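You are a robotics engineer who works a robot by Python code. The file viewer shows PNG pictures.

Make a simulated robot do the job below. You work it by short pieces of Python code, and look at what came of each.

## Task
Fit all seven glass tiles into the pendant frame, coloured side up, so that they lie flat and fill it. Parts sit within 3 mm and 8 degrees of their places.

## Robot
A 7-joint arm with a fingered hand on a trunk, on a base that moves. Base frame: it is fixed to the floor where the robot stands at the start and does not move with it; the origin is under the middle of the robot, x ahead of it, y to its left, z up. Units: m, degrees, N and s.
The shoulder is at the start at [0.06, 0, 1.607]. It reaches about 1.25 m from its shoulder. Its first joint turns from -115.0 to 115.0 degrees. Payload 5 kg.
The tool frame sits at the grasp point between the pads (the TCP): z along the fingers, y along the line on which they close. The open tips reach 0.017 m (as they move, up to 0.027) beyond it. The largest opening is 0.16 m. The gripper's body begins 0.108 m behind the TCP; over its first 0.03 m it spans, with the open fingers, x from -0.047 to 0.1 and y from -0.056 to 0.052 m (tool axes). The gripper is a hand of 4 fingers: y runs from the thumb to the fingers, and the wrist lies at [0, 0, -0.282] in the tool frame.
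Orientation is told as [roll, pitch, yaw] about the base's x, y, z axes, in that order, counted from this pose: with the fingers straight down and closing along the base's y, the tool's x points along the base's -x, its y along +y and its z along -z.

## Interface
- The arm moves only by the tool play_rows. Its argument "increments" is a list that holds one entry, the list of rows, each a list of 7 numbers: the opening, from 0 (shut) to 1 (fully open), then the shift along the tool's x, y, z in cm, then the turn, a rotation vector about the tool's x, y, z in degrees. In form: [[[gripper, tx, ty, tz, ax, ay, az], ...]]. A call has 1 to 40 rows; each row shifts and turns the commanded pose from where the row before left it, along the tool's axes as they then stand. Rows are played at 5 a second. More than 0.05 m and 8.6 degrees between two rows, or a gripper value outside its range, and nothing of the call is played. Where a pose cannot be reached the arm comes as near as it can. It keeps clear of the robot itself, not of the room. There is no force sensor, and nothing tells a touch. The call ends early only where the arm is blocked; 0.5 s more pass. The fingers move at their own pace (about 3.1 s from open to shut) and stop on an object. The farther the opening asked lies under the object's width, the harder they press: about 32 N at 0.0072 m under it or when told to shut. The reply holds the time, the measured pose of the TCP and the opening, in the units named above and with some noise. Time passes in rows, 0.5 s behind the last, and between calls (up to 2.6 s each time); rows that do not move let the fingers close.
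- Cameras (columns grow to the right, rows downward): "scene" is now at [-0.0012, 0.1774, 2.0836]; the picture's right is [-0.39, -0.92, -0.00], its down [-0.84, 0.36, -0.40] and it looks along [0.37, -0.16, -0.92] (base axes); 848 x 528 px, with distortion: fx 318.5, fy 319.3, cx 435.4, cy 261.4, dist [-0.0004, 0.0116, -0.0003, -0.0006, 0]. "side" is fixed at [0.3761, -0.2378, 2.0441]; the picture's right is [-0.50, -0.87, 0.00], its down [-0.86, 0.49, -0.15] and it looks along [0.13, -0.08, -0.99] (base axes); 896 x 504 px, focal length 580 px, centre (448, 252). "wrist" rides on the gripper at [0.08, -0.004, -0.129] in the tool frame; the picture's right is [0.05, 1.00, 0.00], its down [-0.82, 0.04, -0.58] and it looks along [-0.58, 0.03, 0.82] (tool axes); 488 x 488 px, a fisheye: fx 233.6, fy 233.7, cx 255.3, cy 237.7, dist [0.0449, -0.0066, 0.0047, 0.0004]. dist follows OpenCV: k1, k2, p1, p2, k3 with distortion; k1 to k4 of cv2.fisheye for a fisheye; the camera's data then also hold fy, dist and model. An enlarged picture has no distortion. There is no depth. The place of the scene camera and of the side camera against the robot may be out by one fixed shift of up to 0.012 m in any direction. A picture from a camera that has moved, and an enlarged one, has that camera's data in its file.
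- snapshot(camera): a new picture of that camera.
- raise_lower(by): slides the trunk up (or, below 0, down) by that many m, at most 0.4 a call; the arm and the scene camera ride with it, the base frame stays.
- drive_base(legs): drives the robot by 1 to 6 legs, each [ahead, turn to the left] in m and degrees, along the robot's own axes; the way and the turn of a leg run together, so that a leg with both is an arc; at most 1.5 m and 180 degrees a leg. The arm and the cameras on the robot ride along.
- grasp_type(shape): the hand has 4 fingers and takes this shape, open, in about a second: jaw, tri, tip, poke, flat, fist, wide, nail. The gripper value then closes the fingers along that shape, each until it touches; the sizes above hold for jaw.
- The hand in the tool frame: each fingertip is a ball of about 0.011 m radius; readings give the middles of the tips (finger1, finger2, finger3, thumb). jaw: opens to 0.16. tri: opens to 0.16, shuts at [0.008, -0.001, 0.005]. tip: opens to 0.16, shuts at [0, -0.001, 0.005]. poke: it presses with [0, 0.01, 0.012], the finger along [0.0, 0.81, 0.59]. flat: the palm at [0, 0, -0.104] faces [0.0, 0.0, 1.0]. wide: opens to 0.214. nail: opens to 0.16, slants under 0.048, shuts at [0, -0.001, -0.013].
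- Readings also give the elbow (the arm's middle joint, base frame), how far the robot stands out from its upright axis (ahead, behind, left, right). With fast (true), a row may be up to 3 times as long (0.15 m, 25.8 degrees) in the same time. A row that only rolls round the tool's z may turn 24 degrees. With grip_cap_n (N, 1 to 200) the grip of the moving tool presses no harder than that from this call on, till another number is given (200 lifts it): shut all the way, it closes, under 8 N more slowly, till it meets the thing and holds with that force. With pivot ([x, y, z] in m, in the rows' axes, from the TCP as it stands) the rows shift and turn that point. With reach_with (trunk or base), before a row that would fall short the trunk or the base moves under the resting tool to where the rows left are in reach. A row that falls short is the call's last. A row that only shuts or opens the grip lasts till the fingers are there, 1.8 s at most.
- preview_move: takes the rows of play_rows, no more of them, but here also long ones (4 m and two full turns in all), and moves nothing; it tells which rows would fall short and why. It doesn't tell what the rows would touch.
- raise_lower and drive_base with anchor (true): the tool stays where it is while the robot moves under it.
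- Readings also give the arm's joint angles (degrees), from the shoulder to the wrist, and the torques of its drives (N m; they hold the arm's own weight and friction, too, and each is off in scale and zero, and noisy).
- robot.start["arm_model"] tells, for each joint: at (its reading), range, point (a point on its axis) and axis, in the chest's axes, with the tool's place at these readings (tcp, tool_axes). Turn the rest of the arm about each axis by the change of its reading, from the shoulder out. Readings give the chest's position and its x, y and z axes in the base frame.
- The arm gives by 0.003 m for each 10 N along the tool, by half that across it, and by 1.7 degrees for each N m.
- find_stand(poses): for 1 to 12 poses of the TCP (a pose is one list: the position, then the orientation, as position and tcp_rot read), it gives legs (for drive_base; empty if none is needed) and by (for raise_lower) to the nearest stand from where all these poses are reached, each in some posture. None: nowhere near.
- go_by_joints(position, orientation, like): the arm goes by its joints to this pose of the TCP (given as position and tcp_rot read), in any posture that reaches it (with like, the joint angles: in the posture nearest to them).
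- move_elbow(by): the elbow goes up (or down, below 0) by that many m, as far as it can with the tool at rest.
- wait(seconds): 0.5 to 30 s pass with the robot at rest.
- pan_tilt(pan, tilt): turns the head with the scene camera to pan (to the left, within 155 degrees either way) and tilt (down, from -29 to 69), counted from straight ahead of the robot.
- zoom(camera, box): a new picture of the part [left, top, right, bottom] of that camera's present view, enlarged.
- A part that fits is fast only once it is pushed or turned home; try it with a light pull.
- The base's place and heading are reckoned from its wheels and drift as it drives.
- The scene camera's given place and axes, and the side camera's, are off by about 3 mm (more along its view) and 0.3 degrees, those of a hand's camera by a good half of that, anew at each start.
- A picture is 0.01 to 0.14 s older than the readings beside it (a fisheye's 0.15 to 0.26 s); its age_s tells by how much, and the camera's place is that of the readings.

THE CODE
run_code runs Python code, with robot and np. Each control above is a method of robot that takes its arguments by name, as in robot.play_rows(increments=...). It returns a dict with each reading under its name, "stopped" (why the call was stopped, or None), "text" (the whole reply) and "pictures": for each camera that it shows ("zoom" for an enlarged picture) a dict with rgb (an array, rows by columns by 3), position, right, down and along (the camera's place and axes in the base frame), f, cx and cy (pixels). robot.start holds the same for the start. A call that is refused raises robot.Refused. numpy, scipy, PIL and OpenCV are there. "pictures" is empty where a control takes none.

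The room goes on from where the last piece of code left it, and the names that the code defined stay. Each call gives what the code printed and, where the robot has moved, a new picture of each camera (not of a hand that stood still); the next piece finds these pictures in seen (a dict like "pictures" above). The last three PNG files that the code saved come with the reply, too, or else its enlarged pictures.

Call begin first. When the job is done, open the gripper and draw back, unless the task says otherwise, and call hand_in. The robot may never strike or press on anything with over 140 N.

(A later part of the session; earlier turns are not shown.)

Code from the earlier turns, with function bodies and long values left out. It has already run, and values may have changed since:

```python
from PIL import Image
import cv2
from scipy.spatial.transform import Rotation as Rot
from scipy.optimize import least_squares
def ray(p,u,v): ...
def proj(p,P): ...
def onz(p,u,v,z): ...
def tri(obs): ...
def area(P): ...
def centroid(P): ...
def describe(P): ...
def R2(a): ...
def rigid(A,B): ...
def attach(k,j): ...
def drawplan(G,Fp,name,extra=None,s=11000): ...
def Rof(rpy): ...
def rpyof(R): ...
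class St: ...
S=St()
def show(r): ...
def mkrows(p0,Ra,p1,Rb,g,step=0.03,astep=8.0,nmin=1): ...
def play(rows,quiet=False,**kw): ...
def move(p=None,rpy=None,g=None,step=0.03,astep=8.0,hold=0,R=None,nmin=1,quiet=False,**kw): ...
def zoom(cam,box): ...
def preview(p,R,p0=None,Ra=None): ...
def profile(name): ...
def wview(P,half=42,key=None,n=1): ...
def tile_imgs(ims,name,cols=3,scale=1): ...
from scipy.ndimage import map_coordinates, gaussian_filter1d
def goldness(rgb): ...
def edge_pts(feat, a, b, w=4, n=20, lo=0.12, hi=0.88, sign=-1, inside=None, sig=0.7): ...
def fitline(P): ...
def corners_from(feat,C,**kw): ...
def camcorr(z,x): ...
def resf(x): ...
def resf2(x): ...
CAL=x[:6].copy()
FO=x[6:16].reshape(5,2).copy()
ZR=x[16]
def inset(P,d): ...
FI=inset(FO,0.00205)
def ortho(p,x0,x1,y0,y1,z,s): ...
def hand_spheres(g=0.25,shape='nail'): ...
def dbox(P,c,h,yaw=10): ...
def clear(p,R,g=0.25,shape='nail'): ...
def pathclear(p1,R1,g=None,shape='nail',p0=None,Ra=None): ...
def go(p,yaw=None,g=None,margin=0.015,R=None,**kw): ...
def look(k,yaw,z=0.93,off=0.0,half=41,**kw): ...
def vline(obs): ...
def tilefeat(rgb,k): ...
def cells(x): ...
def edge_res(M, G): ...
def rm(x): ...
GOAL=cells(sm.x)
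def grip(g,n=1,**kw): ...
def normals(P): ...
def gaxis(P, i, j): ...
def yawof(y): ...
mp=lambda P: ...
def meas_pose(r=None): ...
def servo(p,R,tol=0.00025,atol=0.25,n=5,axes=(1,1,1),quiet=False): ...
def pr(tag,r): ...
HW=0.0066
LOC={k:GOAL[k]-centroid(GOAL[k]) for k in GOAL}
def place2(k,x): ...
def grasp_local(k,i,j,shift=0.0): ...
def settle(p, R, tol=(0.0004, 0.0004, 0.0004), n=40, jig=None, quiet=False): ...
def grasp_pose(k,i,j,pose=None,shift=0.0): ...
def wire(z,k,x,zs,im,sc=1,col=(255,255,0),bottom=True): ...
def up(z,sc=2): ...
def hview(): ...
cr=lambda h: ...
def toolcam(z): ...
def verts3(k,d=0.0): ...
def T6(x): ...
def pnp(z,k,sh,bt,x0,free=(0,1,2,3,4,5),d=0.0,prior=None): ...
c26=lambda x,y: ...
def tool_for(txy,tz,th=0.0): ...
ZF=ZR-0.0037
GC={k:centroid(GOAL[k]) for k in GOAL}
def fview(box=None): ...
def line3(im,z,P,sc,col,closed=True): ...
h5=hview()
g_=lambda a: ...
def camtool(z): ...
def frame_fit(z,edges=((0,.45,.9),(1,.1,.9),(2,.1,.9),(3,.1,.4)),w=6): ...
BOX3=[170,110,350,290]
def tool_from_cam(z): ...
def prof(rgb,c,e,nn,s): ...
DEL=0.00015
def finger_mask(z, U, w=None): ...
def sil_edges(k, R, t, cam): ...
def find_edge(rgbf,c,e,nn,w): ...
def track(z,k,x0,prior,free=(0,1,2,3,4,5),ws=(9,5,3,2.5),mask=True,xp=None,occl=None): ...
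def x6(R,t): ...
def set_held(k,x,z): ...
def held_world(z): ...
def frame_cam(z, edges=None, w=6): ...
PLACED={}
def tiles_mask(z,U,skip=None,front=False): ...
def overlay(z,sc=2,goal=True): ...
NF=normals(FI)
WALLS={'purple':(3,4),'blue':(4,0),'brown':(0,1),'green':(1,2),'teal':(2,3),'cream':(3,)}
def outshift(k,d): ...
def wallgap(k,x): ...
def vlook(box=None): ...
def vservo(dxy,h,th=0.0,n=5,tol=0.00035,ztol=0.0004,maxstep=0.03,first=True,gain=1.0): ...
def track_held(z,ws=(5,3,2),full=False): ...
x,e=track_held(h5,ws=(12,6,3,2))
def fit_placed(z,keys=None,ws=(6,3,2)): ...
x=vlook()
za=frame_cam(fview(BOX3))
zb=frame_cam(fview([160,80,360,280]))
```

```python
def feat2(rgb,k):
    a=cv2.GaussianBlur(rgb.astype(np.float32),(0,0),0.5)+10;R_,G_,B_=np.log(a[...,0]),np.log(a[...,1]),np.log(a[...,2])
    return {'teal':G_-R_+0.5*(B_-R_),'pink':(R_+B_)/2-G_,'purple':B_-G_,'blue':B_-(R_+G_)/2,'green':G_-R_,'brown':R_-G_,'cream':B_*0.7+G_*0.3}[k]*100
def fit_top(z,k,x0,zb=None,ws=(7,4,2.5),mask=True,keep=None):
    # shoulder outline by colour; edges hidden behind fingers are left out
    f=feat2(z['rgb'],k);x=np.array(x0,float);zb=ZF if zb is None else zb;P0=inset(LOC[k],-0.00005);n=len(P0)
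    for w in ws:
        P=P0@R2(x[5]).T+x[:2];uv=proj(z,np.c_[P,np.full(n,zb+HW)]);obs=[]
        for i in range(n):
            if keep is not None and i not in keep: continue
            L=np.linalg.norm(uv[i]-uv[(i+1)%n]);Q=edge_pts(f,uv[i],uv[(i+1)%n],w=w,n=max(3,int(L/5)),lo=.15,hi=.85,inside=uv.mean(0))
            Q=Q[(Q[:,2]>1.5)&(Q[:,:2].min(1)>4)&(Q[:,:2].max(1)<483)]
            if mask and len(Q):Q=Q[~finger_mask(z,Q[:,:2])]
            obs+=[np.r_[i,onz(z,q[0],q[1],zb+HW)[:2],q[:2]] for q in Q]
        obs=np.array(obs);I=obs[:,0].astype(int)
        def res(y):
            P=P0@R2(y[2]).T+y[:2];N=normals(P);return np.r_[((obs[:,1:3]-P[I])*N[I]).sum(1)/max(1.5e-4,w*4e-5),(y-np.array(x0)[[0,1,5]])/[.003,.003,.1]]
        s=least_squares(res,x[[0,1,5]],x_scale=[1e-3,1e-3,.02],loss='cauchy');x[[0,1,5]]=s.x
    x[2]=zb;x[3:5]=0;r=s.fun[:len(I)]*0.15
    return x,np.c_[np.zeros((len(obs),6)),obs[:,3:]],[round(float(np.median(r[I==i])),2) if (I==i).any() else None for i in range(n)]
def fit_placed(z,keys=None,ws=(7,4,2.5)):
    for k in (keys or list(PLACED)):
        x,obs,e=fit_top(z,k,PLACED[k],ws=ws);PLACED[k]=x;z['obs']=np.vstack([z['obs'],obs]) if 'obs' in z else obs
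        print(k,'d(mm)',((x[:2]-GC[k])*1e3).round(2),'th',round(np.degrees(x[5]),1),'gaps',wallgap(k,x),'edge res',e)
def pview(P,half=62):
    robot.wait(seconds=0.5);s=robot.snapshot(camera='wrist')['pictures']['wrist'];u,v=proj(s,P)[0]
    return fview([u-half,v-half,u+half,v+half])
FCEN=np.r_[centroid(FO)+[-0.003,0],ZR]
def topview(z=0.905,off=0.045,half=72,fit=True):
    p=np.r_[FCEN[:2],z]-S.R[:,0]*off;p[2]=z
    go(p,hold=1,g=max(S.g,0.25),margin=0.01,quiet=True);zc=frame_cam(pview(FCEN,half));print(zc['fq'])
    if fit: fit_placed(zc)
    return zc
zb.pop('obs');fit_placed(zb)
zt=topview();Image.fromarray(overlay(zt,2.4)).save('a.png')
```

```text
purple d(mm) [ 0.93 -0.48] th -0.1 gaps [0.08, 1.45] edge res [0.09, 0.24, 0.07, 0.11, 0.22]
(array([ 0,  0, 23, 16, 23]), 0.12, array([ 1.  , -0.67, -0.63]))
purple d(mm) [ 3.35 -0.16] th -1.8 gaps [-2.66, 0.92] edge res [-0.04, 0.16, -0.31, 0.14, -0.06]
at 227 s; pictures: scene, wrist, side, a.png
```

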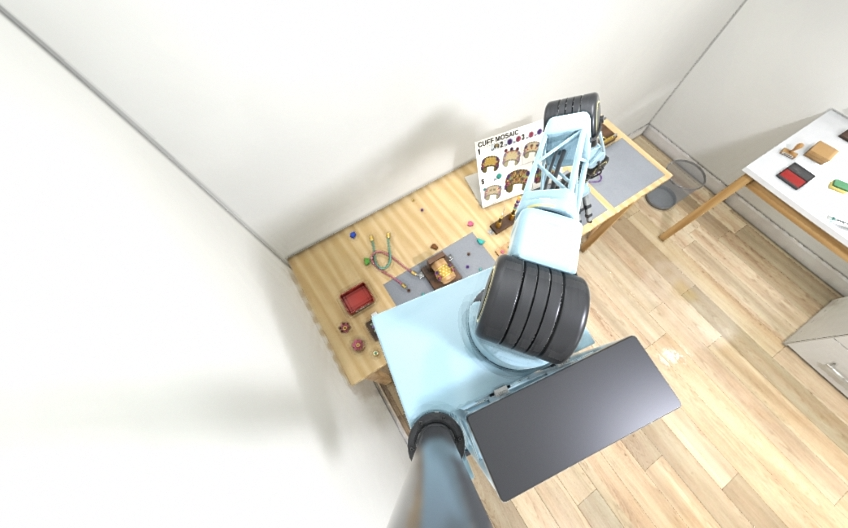

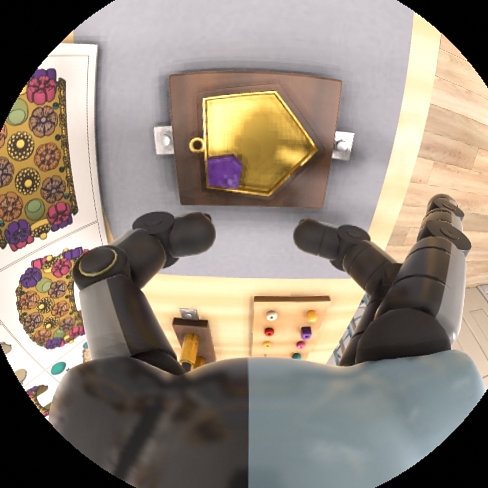

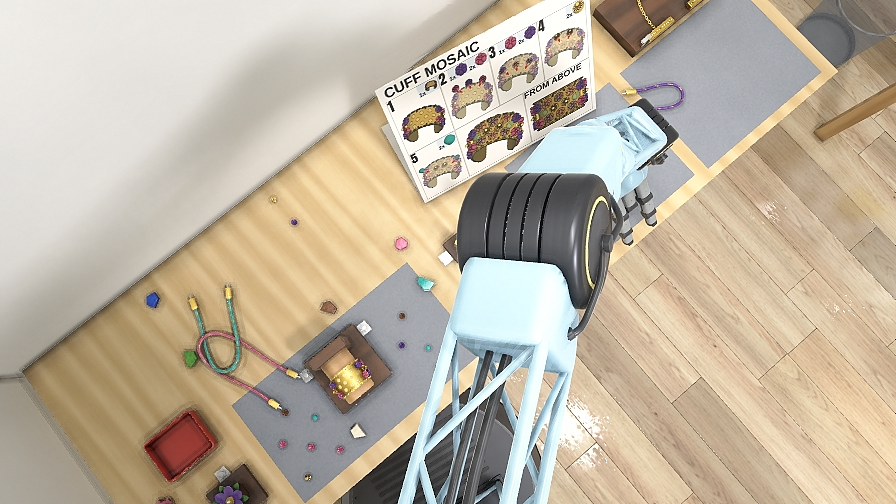

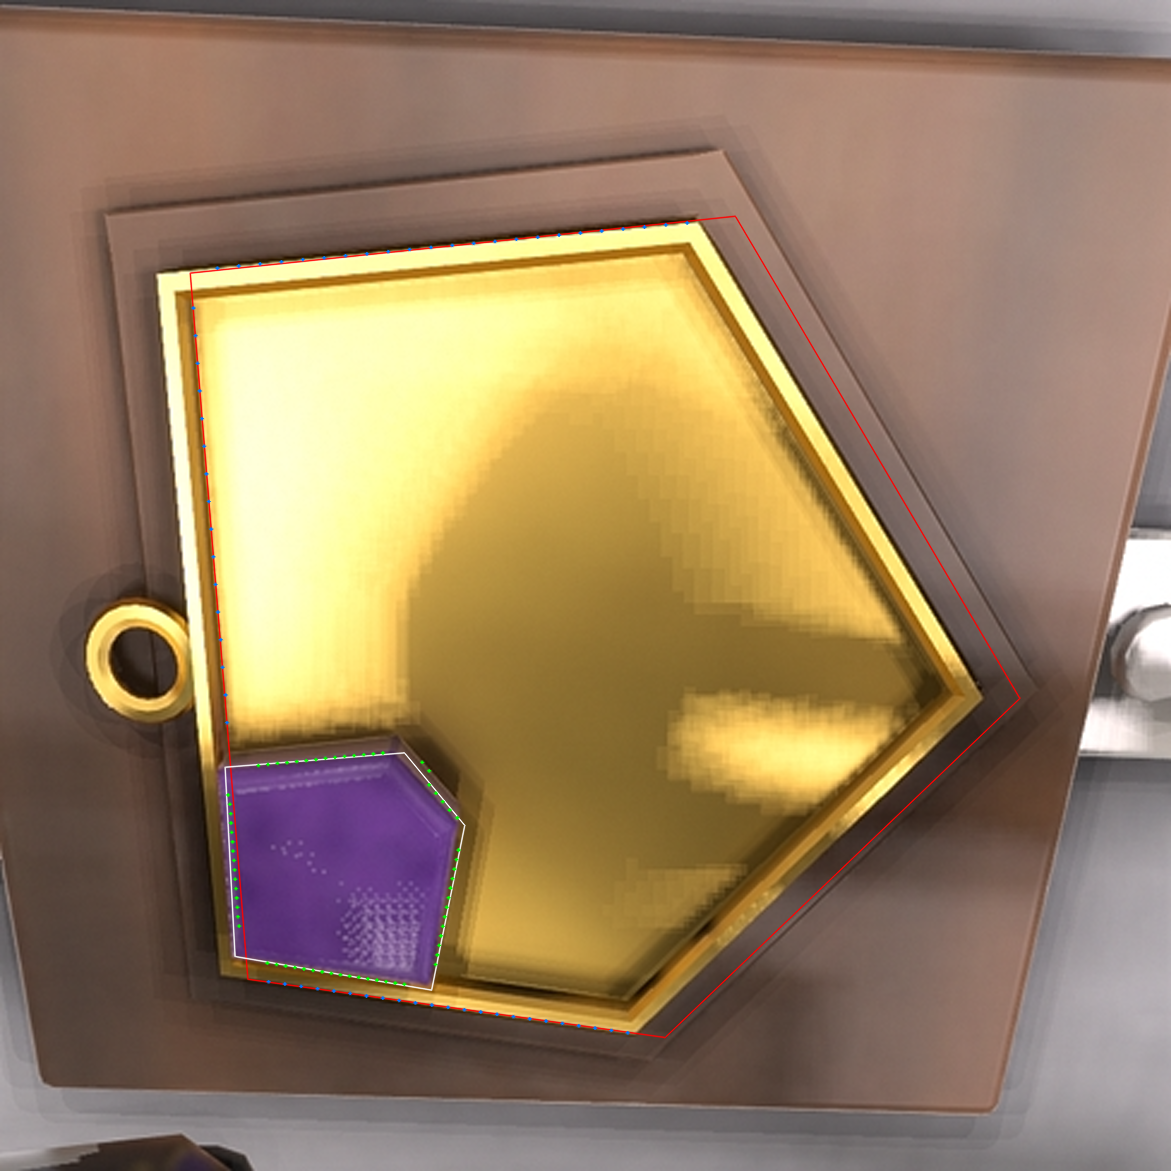

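```python
def frame_cam(z,w=3.5):
    f=goldness(z['rgb']);x=np.zeros(6);P=np.c_[FO,np.full(5,ZR)]
    def cam(y):
        o={k:v for k,v in z.items() if k not in('obs','fobs')};Q=Rot.from_rotvec(y[3:]).as_matrix();o['position']=z['position']+y[:3]
        for a in('right','down','along'):o[a]=Q@z[a]
        return o
    # coarse: gold inside the rim's outer edge, not gold outside
    a=z['rgb'].astype(float)+6;gm=np.clip(((a[...,1]-a[...,2])/a[...,1]-0.12)/0.2,0,1)*np.clip((f-25)/30,0,1);gm=np.maximum(gm,np.clip((a[...,1]-225)/20,0,1)*np.clip((a[...,1]-a[...,2]-10)/20,0,1))
    ring=lambda d:np.vstack([np.c_[Q[i]+np.linspace(.05,.95,20)[:,None]*(Q[(i+1)%5]-Q[i]),np.full(20,ZR)] for Q in[inset(FO,d)] for i in range(5)])
    Pi,Po,Po2=ring(0.0006),ring(-0.0006),ring(-0.0016);best=(-9,0,0)
    ok=~finger_mask(z,proj(z,Pi))
    for dx in np.arange(-4,4.01,0.25)*1e-3:
        for dy in np.arange(-4,4.01,0.25)*1e-3:
            sm_=lambda Q:map_coordinates(gm,proj(z,Q[ok]-[dx,dy,0])[:,::-1].T,order=1,mode='constant')
            sc=np.mean(sm_(Pi)-0.6*sm_(Po)-0.4*sm_(Po2))
            if sc>best[0]:best=(sc,dx,dy)
    x[:2]=best[1:]
    for it,ww in enumerate((w,2.5,2)):
        zc=cam(x);uv=proj(zc,P);obs=[]
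        for i in range(5):
            Q=edge_pts(f,uv[i],uv[(i+1)%5],w=ww,n=24,lo=.05,hi=.95,inside=uv.mean(0))
            Q=Q[(Q[:,0]>4)&(Q[:,0]<483)&(Q[:,1]>4)&(Q[:,1]<483)&(Q[:,2]>8)]
            if len(Q): Q=Q[~finger_mask(z,Q[:,:2])]
            if len(Q): Q=Q[~tiles_mask(zc,Q[:,:2])]
            obs+=[(i,q[0],q[1]) for q in Q]
        obs=np.array(obs);I=obs[:,0].astype(int)
        def res(y):
            uv=proj(cam(y),P);A=uv[I];E=uv[(I+1)%5]-A;E/=np.linalg.norm(E,axis=1)[:,None]
            r=(obs[:,1]-A[:,0])*E[:,1]-(obs[:,2]-A[:,1])*E[:,0];s=max(.3,ww/5)
            return np.r_[np.sign(r)*s*np.sqrt(np.log1p((r/s)**2))/0.6,y[:3]/np.array([.002,.002,.0005]),y[3:]/0.001]
        s=least_squares(res,x,x_scale=1e-3);x=s.x
    o=cam(x);o['fobs']=obs;o['raw']=z;o['fq']=(np.bincount(I,minlength=5),round(float(np.median(np.abs(s.fun[:len(I)]))*.6),2),(x[:3]*1e3).round(2),round(best[0],2));return o
PLACED['purple']=np.r_[GC['purple']+[0.0009,-0.0003],ZF,0,0,0]
zt=frame_cam(pview(FCEN,72));print(zt['fq']);fit_placed(zt);Image.fromarray(overlay(zt,2.4)).save('a.png')
```

```text
(array([24, 24, 24, 23, 24]), 0.14, array([-1.93, -1.75,  0.63]), np.float64(0.92))
purple d(mm) [ 1.23 -0.4 ] th -0.8 gaps [-0.35, 1.24] edge res [0.24, 0.1, 0.05, 0.19, 0.39]
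at 228 s; pictures: scene, wrist, side, a.png
```

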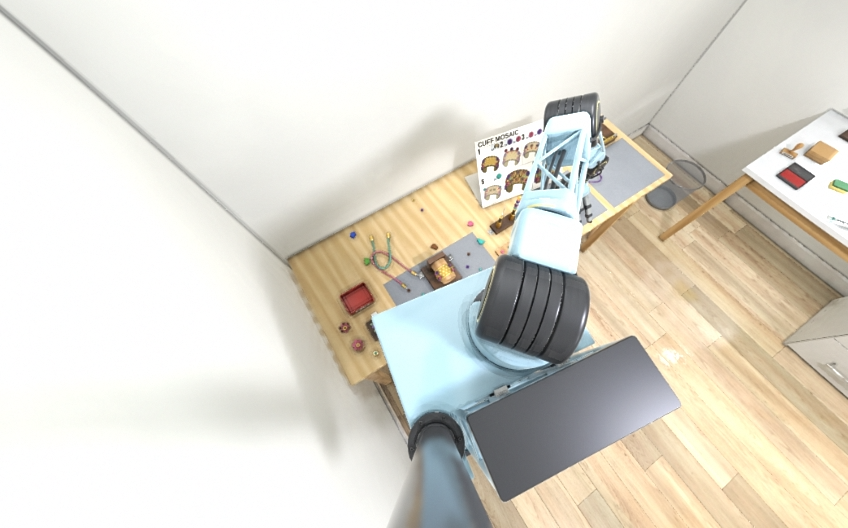

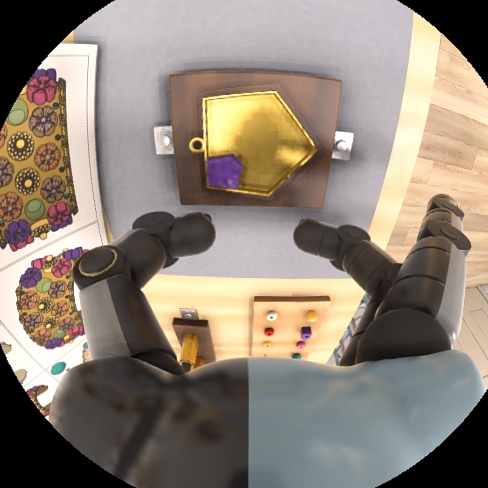

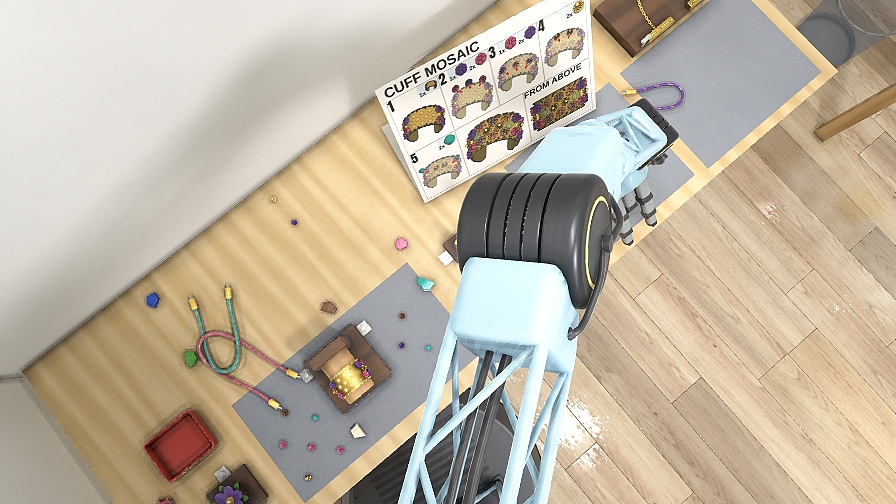

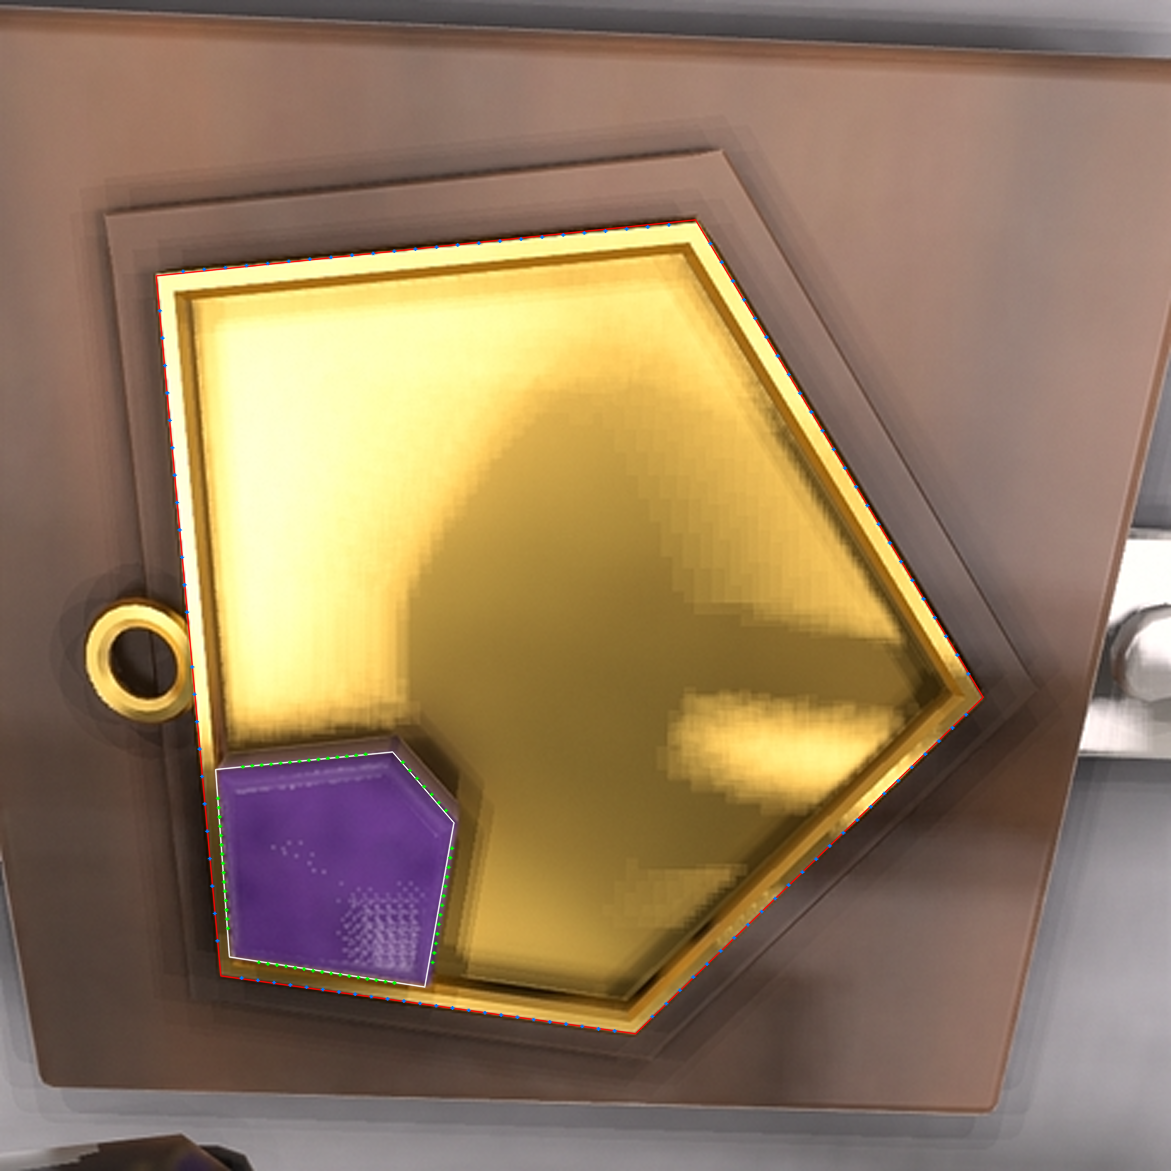

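```python
views=[frame_cam(zb),zt]
for yaw in(160,-130,-60,10):
    go([0.50,-0.695,0.93],yaw,quiet=True)
    views.append(topview(0.905,0.02,fit=False))
def joint_fit(k,views,x0,free=(0,1,2,3,4,5,6),zb=None):
    obs=[]
    for z in views:
        x,o,e=fit_top(z,k,x0,zb=zb);P=place2(k,x[[0,1,5]]);N=normals(P);zz=(ZF if zb is None else zb)+HW
        for q in o[:,6:]:
            p=onz(z,*q,zz)[:2];obs.append((z,int(np.argmax(((p-P)*N).sum(1))),ray(z,*q)))
    C=np.array([o[0]['position'] for o in obs]);I=np.array([o[1] for o in obs]);Dd=np.array([o[2] for o in obs]);N=normals(LOC[k]);free=list(free);y0=np.r_[x0,0.0001]
    def res(y):
        yy=y0.copy();yy[free]=y;R,t=T6(yy);c=(C-t)@R;d=Dd@R;p=c+d*((HW-c[:,2])/d[:,2])[:,None]
        return (((p[:,:2]-LOC[k][I])*N[I]).sum(1)-yy[6])/1.5e-4
    s=least_squares(res,y0[free],x_scale=np.array([1e-3]*3+[.02]*3+[1e-4])[free],loss='soft_l1');y0[free]=s.x
    print(k,'d',((y0[:2]-GC[k])*1e3).round(2),'h',round((y0[2]-ZF)*1e3,2),'tilt',np.degrees(y0[3:5]).round(1),'th',round(np.degrees(y0[5]),1),'delta',round(y0[6]*1e3,2),'gaps',wallgap(k,y0[:6]),'rms',round(s.fun.std()*.15,2))
    return y0
y=joint_fit('purple',views,PLACED['purple'])
tile_imgs([v['rgb'] for v in views],'a.png',3,1.2)
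```

```text
(array([24, 24, 24, 24, 24]), 0.08, array([-0.48, -1.66,  0.52]), np.float64(0.75))
(array([24, 24, 24, 23, 24]), 0.12, array([ 0.35, -0.23,  0.06]), np.float64(0.8))
(array([24, 24, 24, 23, 24]), 0.12, array([-0.54,  0.6 ,  0.29]), np.float64(0.7))
(array([24, 24, 24, 15, 24]), 0.14, array([-0.84,  0.37,  0.45]), np.float64(0.66))
purple d [ 1.02 -0.41] h 0.02 tilt [ 0.1 -0.3] th -0.3 delta 0.22 gaps [-0.06, 1.33] rms 0.14
at 244 s; pictures: scene, wrist, side, a.png
```

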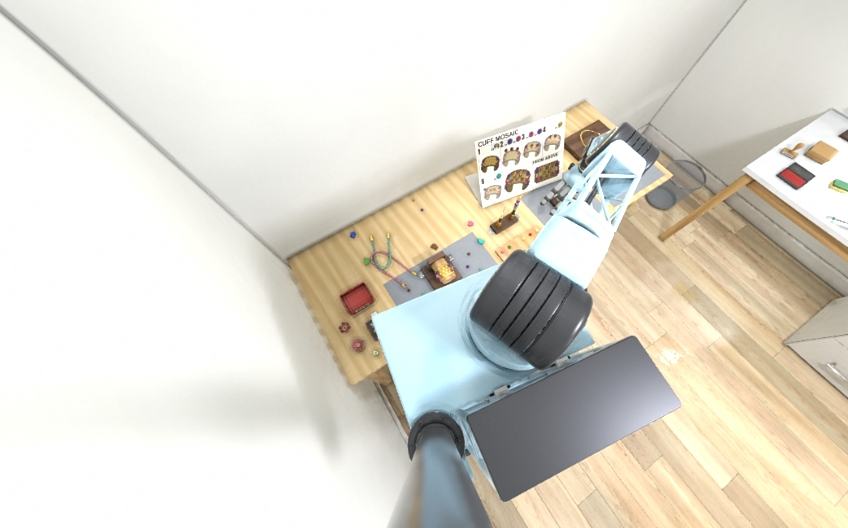

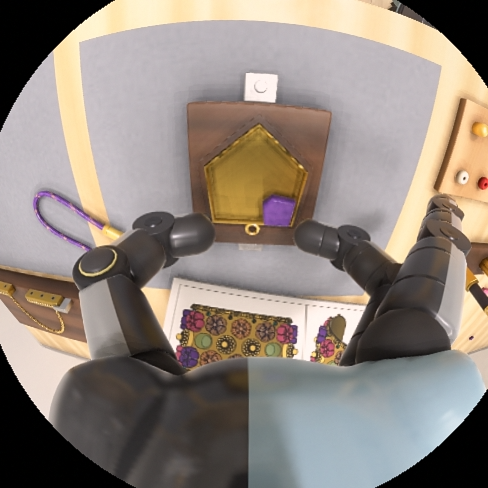

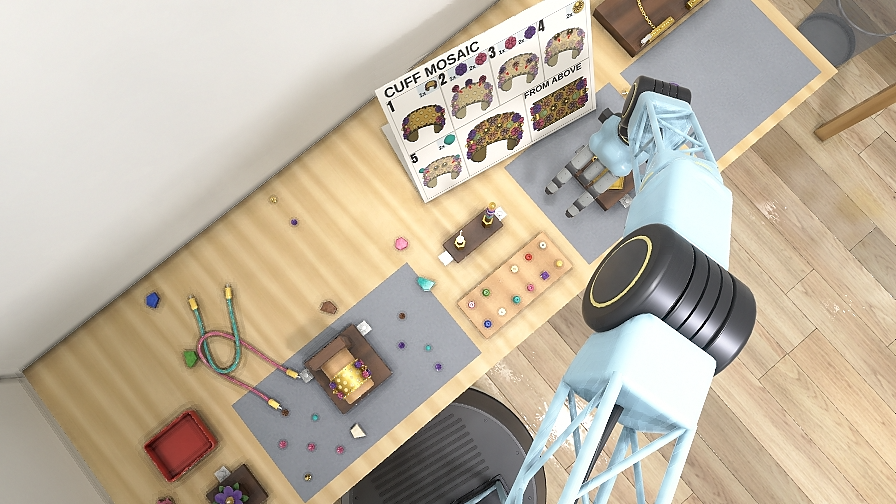

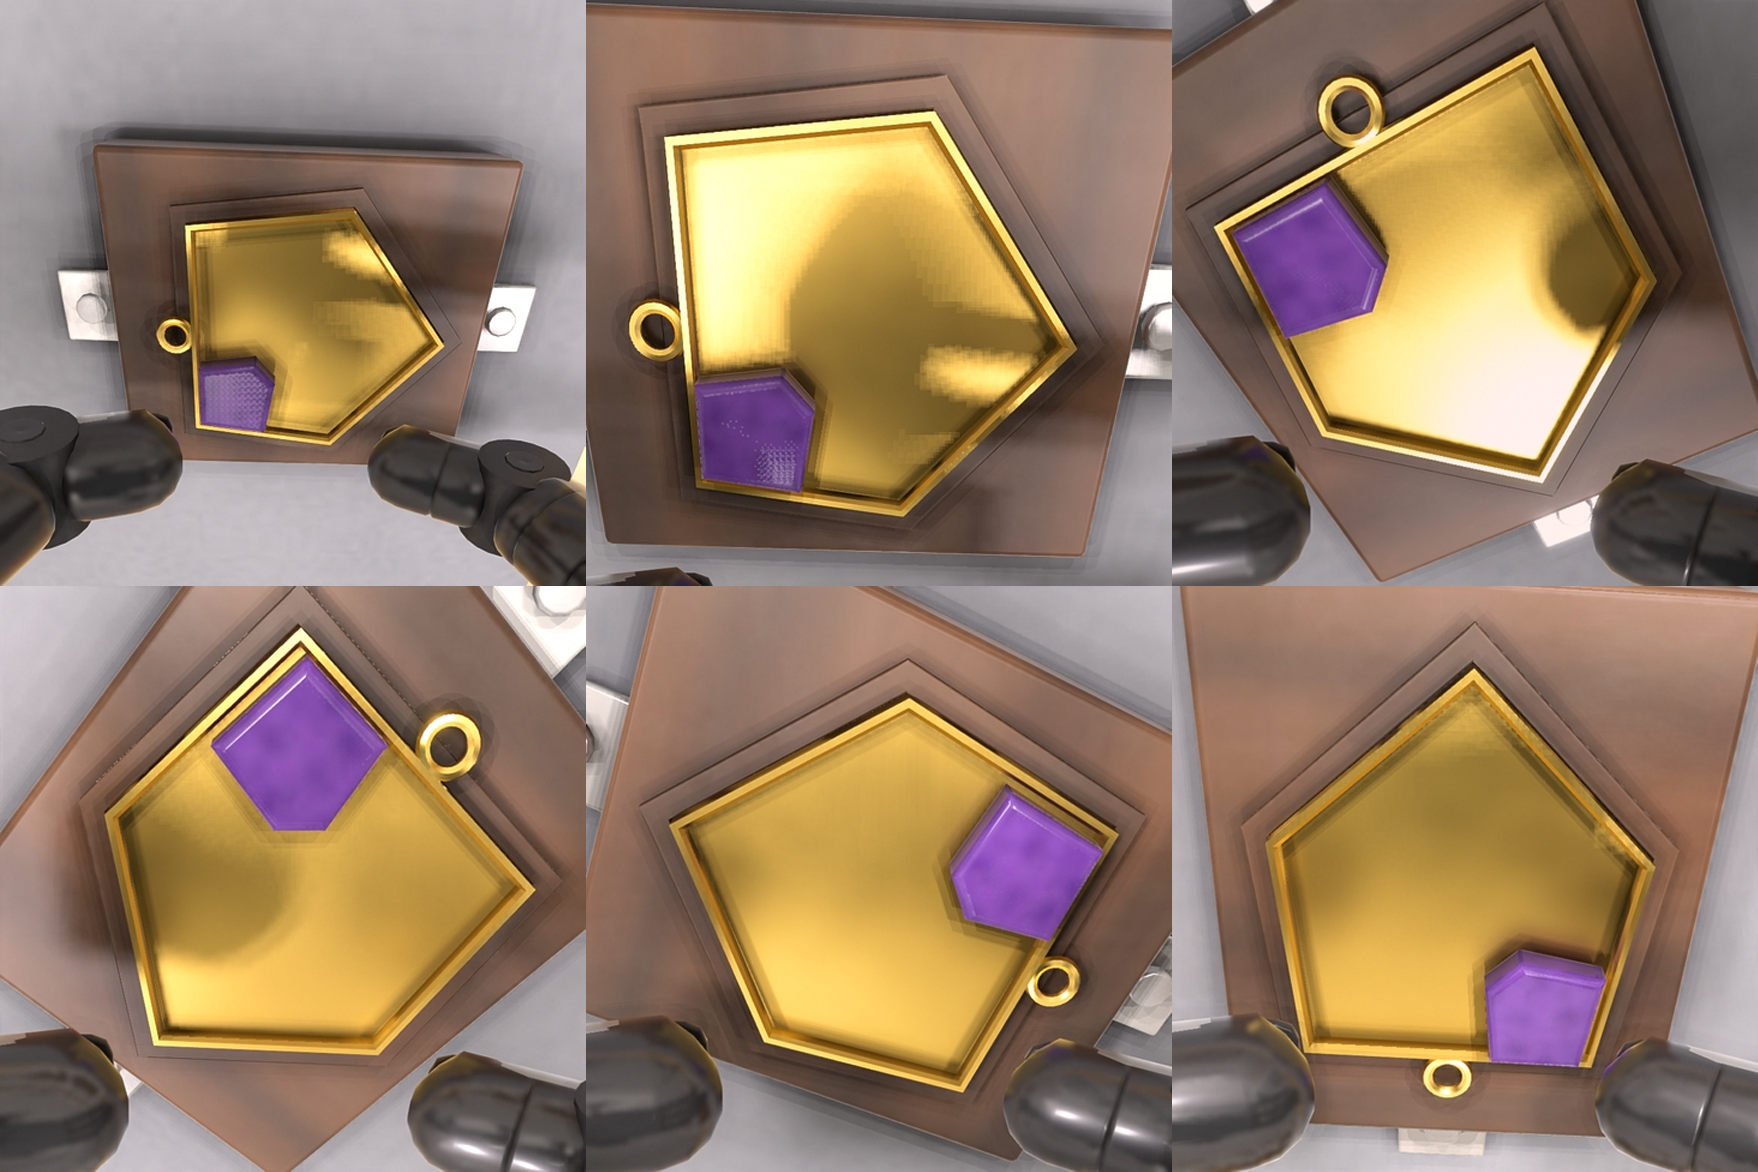

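```python
PLACED['purple']=y[:6].copy();PLACED['purple'][2:5]=[ZF,0,0];DEL=0.0002
def hand_now(box=None):
    z=frame_cam(fview(box or BOX3));tp_,Rt=tool_from_cam(z);S.z=z;return tp_,Rt,z
def hservo(p,n=3,tol=0.0006,quiet=False):
    for i in range(n+1):
        tp_,Rt,z=hand_now();e=np.array(p)-tp_
        if not quiet: print('  hand err',(-e*1e3).round(2),z['fq'])
        if np.abs(e).max()<tol or i==n: break
        assert np.linalg.norm(e)<0.03
        move(S.p+e,step=0.005,hold=1,quiet=True)
    return z
def push_start(k,edge,d,who,g,t=0.5,back=0.003):
    P=inset(place2(k,PLACED[k][[0,1,5]]),-DEL);c=P[edge]*(1-t)+P[(edge+1)%len(P)]*t;d=np.array(d)/np.linalg.norm(d)
    yv=d if who=='thumb' else -d;w=g*0.16
    return c+d*(w/2+0.0037-back)+yv*0.0007,yawof(yv),d
c,yaw,d=push_start('purple',1,NF[4]*0.9-normals(GOAL['purple'])[1]*0.1+NF[3]*0.0,'thumb',0.22,t=0.45);print(c,yaw,d)
go(np.r_[c,ZF+0.025],yaw,g=0.22,hold=2,margin=0.008)
hservo(np.r_[c,ZF+0.012],n=1);z=hservo(np.r_[c,ZF+0.0045]);fit_placed(z)
Image.fromarray(overlay(z,2.4)).save('a.png')
```

```text
[ 0.524  -0.6597] 4.559328262282265 [-0.0795  0.9968]
t 245.1 pos [0.5237, -0.66, 0.8985] rot [0.0, -0.2, 4.9] w 0.0358 stop None | cmd [ 0.524  -0.6597  0.8984] [0.  0.  4.6]
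  hand err [-1.7  -0.58 13.74] (array([24, 23, 16,  3, 24]), 0.13, array([-1.75,  0.32,  1.48]), np.float64(0.71))
  hand err [-0.2   0.27 -0.22] (array([24, 18,  3,  0, 24]), 0.12, array([-1.16,  0.51,  0.93]), np.float64(0.64))
  hand err [-0.17  0.26  7.33] (array([24, 18,  3,  0, 24]), 0.11, array([-1.13,  0.49,  0.97]), np.float64(0.64))
  hand err [0.19 0.53 0.43] (array([24, 16,  0,  0, 24]), 0.09, array([-2.19,  0.28,  0.83]), np.float64(0.58))
purple d(mm) [ 1.21 -0.19] th 0.2 gaps [-0.31, 1.11] edge res [0.33, 0.3, 0.13, 0.02, 0.43]
at 249 s; pictures: scene, wrist, side, a.png
```

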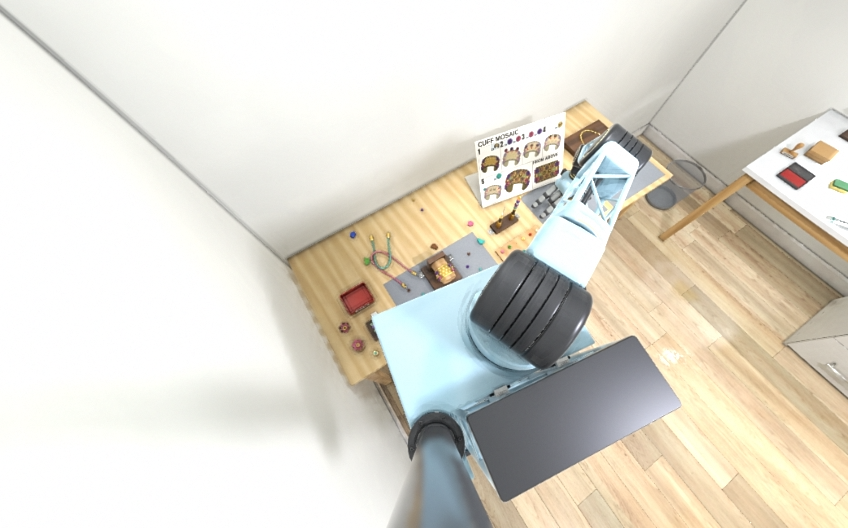

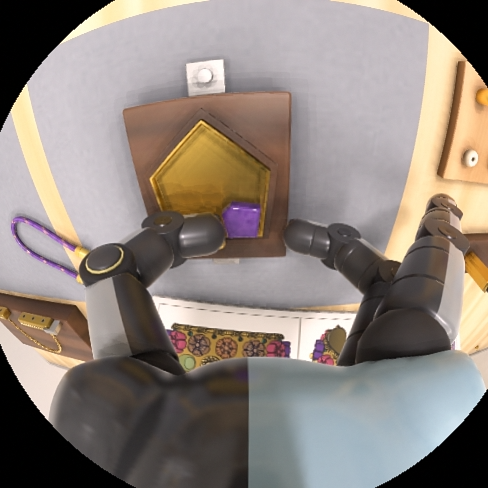

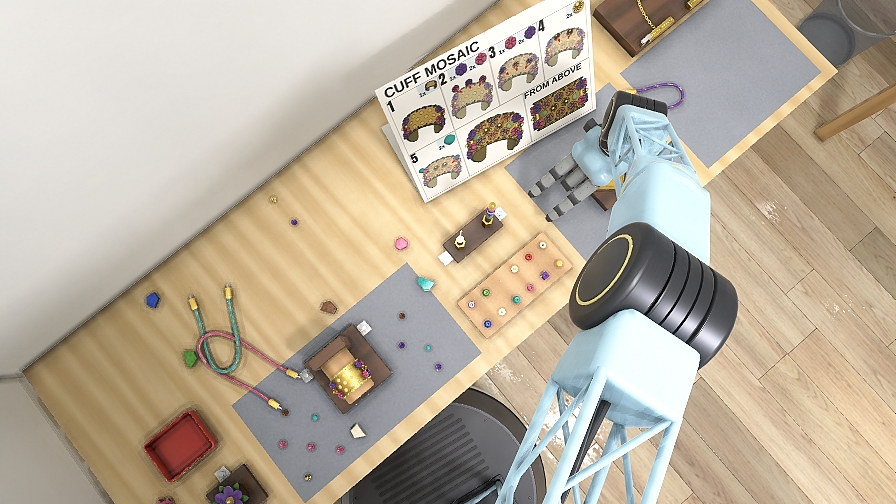

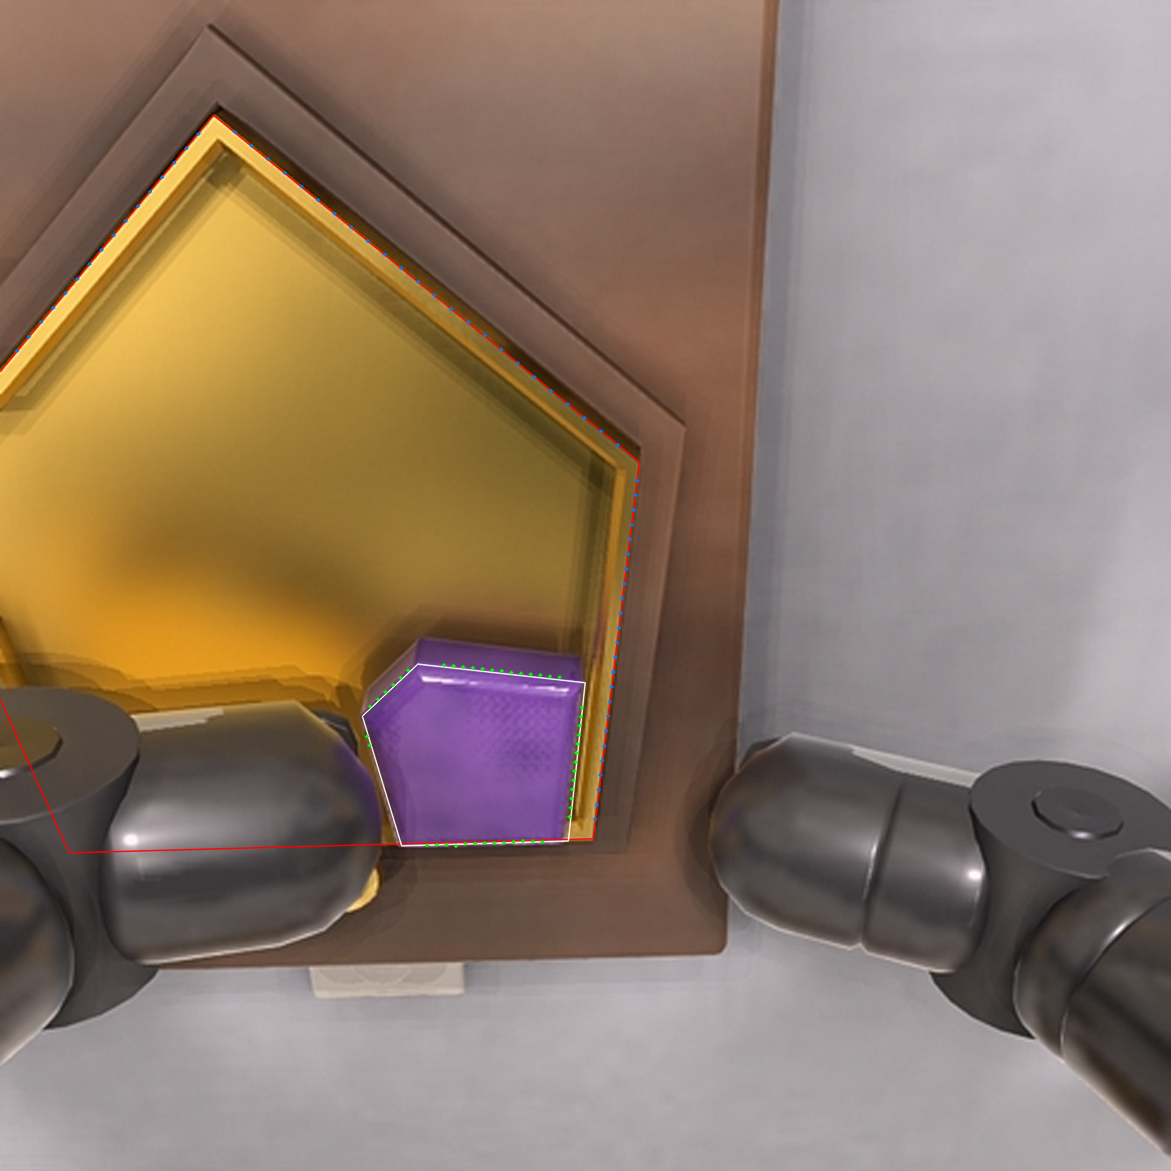

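```python
def autobox(half=88):
    s=robot.snapshot(camera='wrist')['pictures']['wrist'];uv=proj(s,np.c_[FO,np.full(5,ZR)]);c=(uv.max(0)+uv.min(0))/2;h=max((uv.max(0)-uv.min(0)).max()/2+12,60)
    return [c[0]-h,c[1]-h,c[0]+h,c[1]+h]
def fview(box=None):
    r=robot.wait(seconds=0.5);z=dict(zoom('wrist',box or autobox()));z['tp']=np.array(r['position']);z['rpy']=r['tcp_rot'];z['tips']=r['fingertips'];z['w']=r['width'];S.last=r
    return camcorr(z,CAL)
BOX3=None
def push(k,d,n,step=0.0007,stop=0.1):
    for i in range(n):
        move(S.p+np.r_[d,0]*step,hold=1,quiet=True);tp_,Rt,z=hand_now();print('  hand',((tp_-[*GC[k],ZF])*1e3).round(2),z['w'],end=' ');fit_placed(z,[k],ws=(6,3,2.5))
        if max(wallgap(k,PLACED[k]))<stop: break
    return z
z=push('purple',d,6);Image.fromarray(overlay(z,2.4)).save('a.png')
```

```text
hand [3.21 8.34 4.86] 0.0349 purple d(mm) [ 0.69 -0.23] th 0.0 gaps [0.24, 1.14] edge res [0.05, 0.32, 0.44, 0.02, 0.04]
  hand [2.76 9.4  4.49] 0.0349 purple d(mm) [0.51 0.2 ] th -0.1 gaps [0.32, 0.68] edge res [-0.02, 0.16, 0.38, -0.01, 0.07]
  hand [ 3.24 10.04  5.19] 0.0349 purple d(mm) [0.37 0.78] th -0.3 gaps [0.34, 0.06] edge res [0.06, 0.31, 0.41, 0.03, 0.03]
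  hand [ 2.32 10.26  5.8 ] 0.0349 purple d(mm) [-0.07  1.13] th 0.4 gaps [0.69, -0.33] edge res [0.26, 0.22, 0.09, 0.03, 0.39]
  hand [ 1.98 10.86  5.65] 0.0351 purple d(mm) [-0.36  1.15] th 0.5 gaps [0.95, -0.38] edge res [0.32, 0.07, 0.08, 0.02, 0.43]
  hand [ 2.14 10.91  5.51] 0.0351 purple d(mm) [-0.4   1.25] th 0.6 gaps [0.96, -0.49] edge res [0.3, 0.12, 0.06, 0.03, 0.48]
at 255 s; pictures: scene, wrist, side, a.png
```

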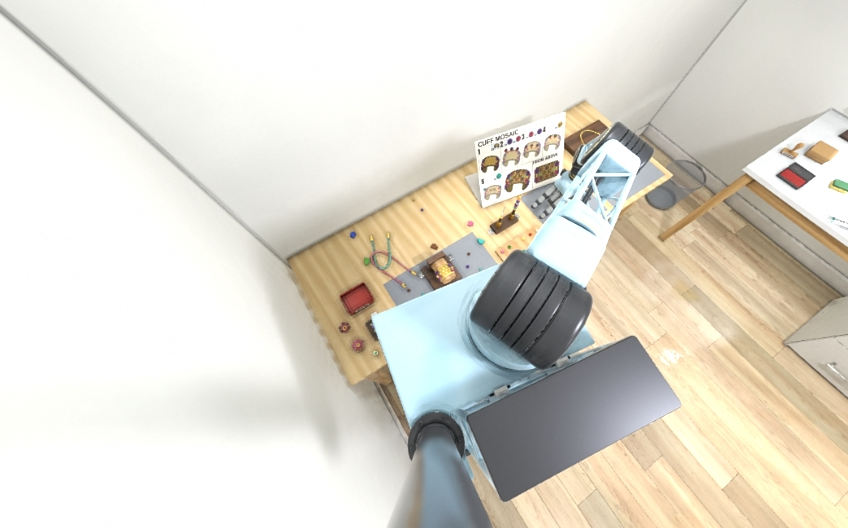

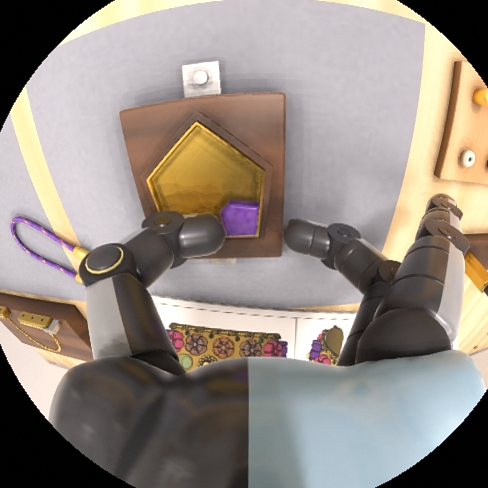

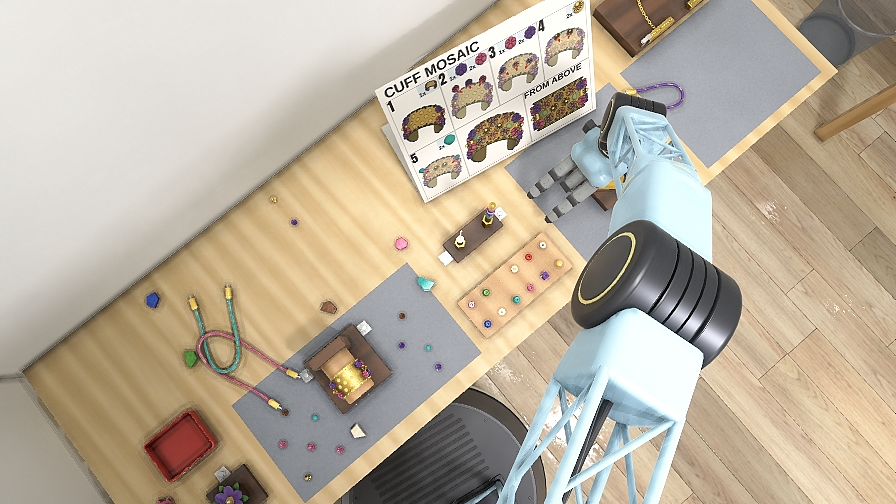

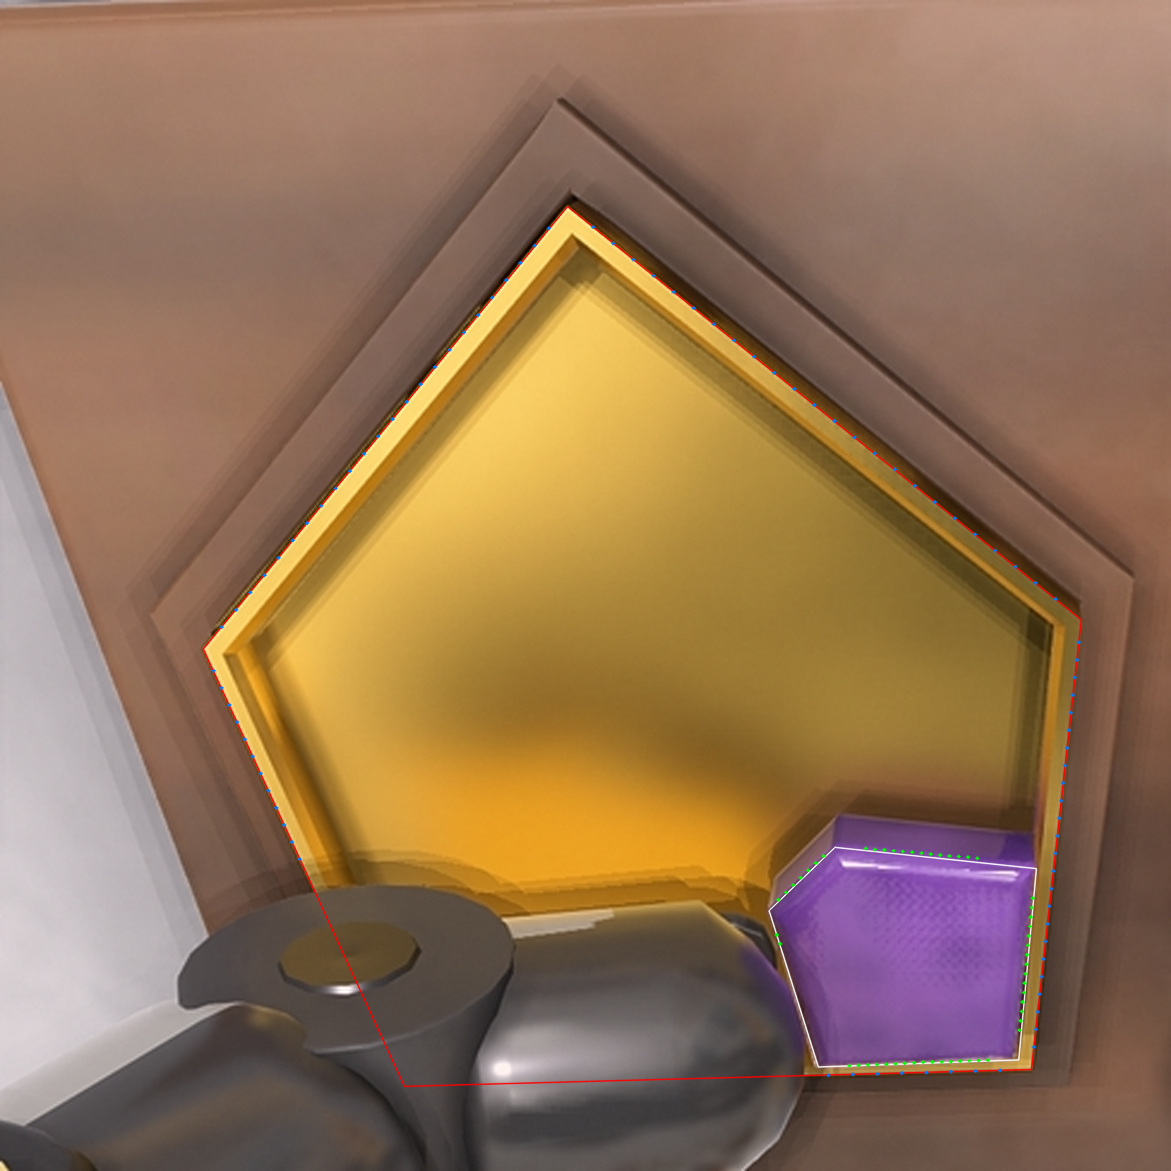

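```python
move(S.p-np.r_[d,0]*0.0004,quiet=True)
z=push('purple',np.array([1,0.06]),4,step=0.0006,stop=0.05)
move(S.p-np.r_[d,0]*0.003,hold=1,quiet=True);move(S.p+[0,0,0.025],step=0.008,quiet=True)
zt=topview(0.905,0.03);Image.fromarray(overlay(zt,2)).save('a.png')
```

```text
hand [ 3.32 10.98  5.53] 0.0345 purple d(mm) [-0.32  1.4 ] th 0.6 gaps [0.86, -0.64] edge res [0.06, 0.23, 0.13, 0.03, 0.41]
  hand [ 3.84 10.72  5.51] 0.0347 purple d(mm) [-0.16  1.4 ] th 1.9 gaps [0.47, -0.86] edge res [0.06, 0.07, 0.04, 0.11, 0.55]
  hand [ 4.71 11.07  5.57] 0.0347 purple d(mm) [-0.08  1.44] th 2.3 gaps [0.33, -0.97] edge res [0.02, 0.06, 0.05, 0.14, 0.54]
  hand [ 5.22 11.07  5.41] 0.0341 purple d(mm) [-0.21  1.53] th 1.2 gaps [0.63, -0.87] edge res [-0.03, 0.31, 0.15, 0.03, 0.32]
(array([24, 24, 24, 23, 23]), 0.12, array([-2.01, -0.57,  1.43]), np.float64(0.81))
purple d(mm) [-0.77  1.05] th -0.4 gaps [1.39, -0.3] edge res [0.39, 0.25, 0.04, 0.09, 0.48]
at 263 s; pictures: scene, wrist, side, a.png
```

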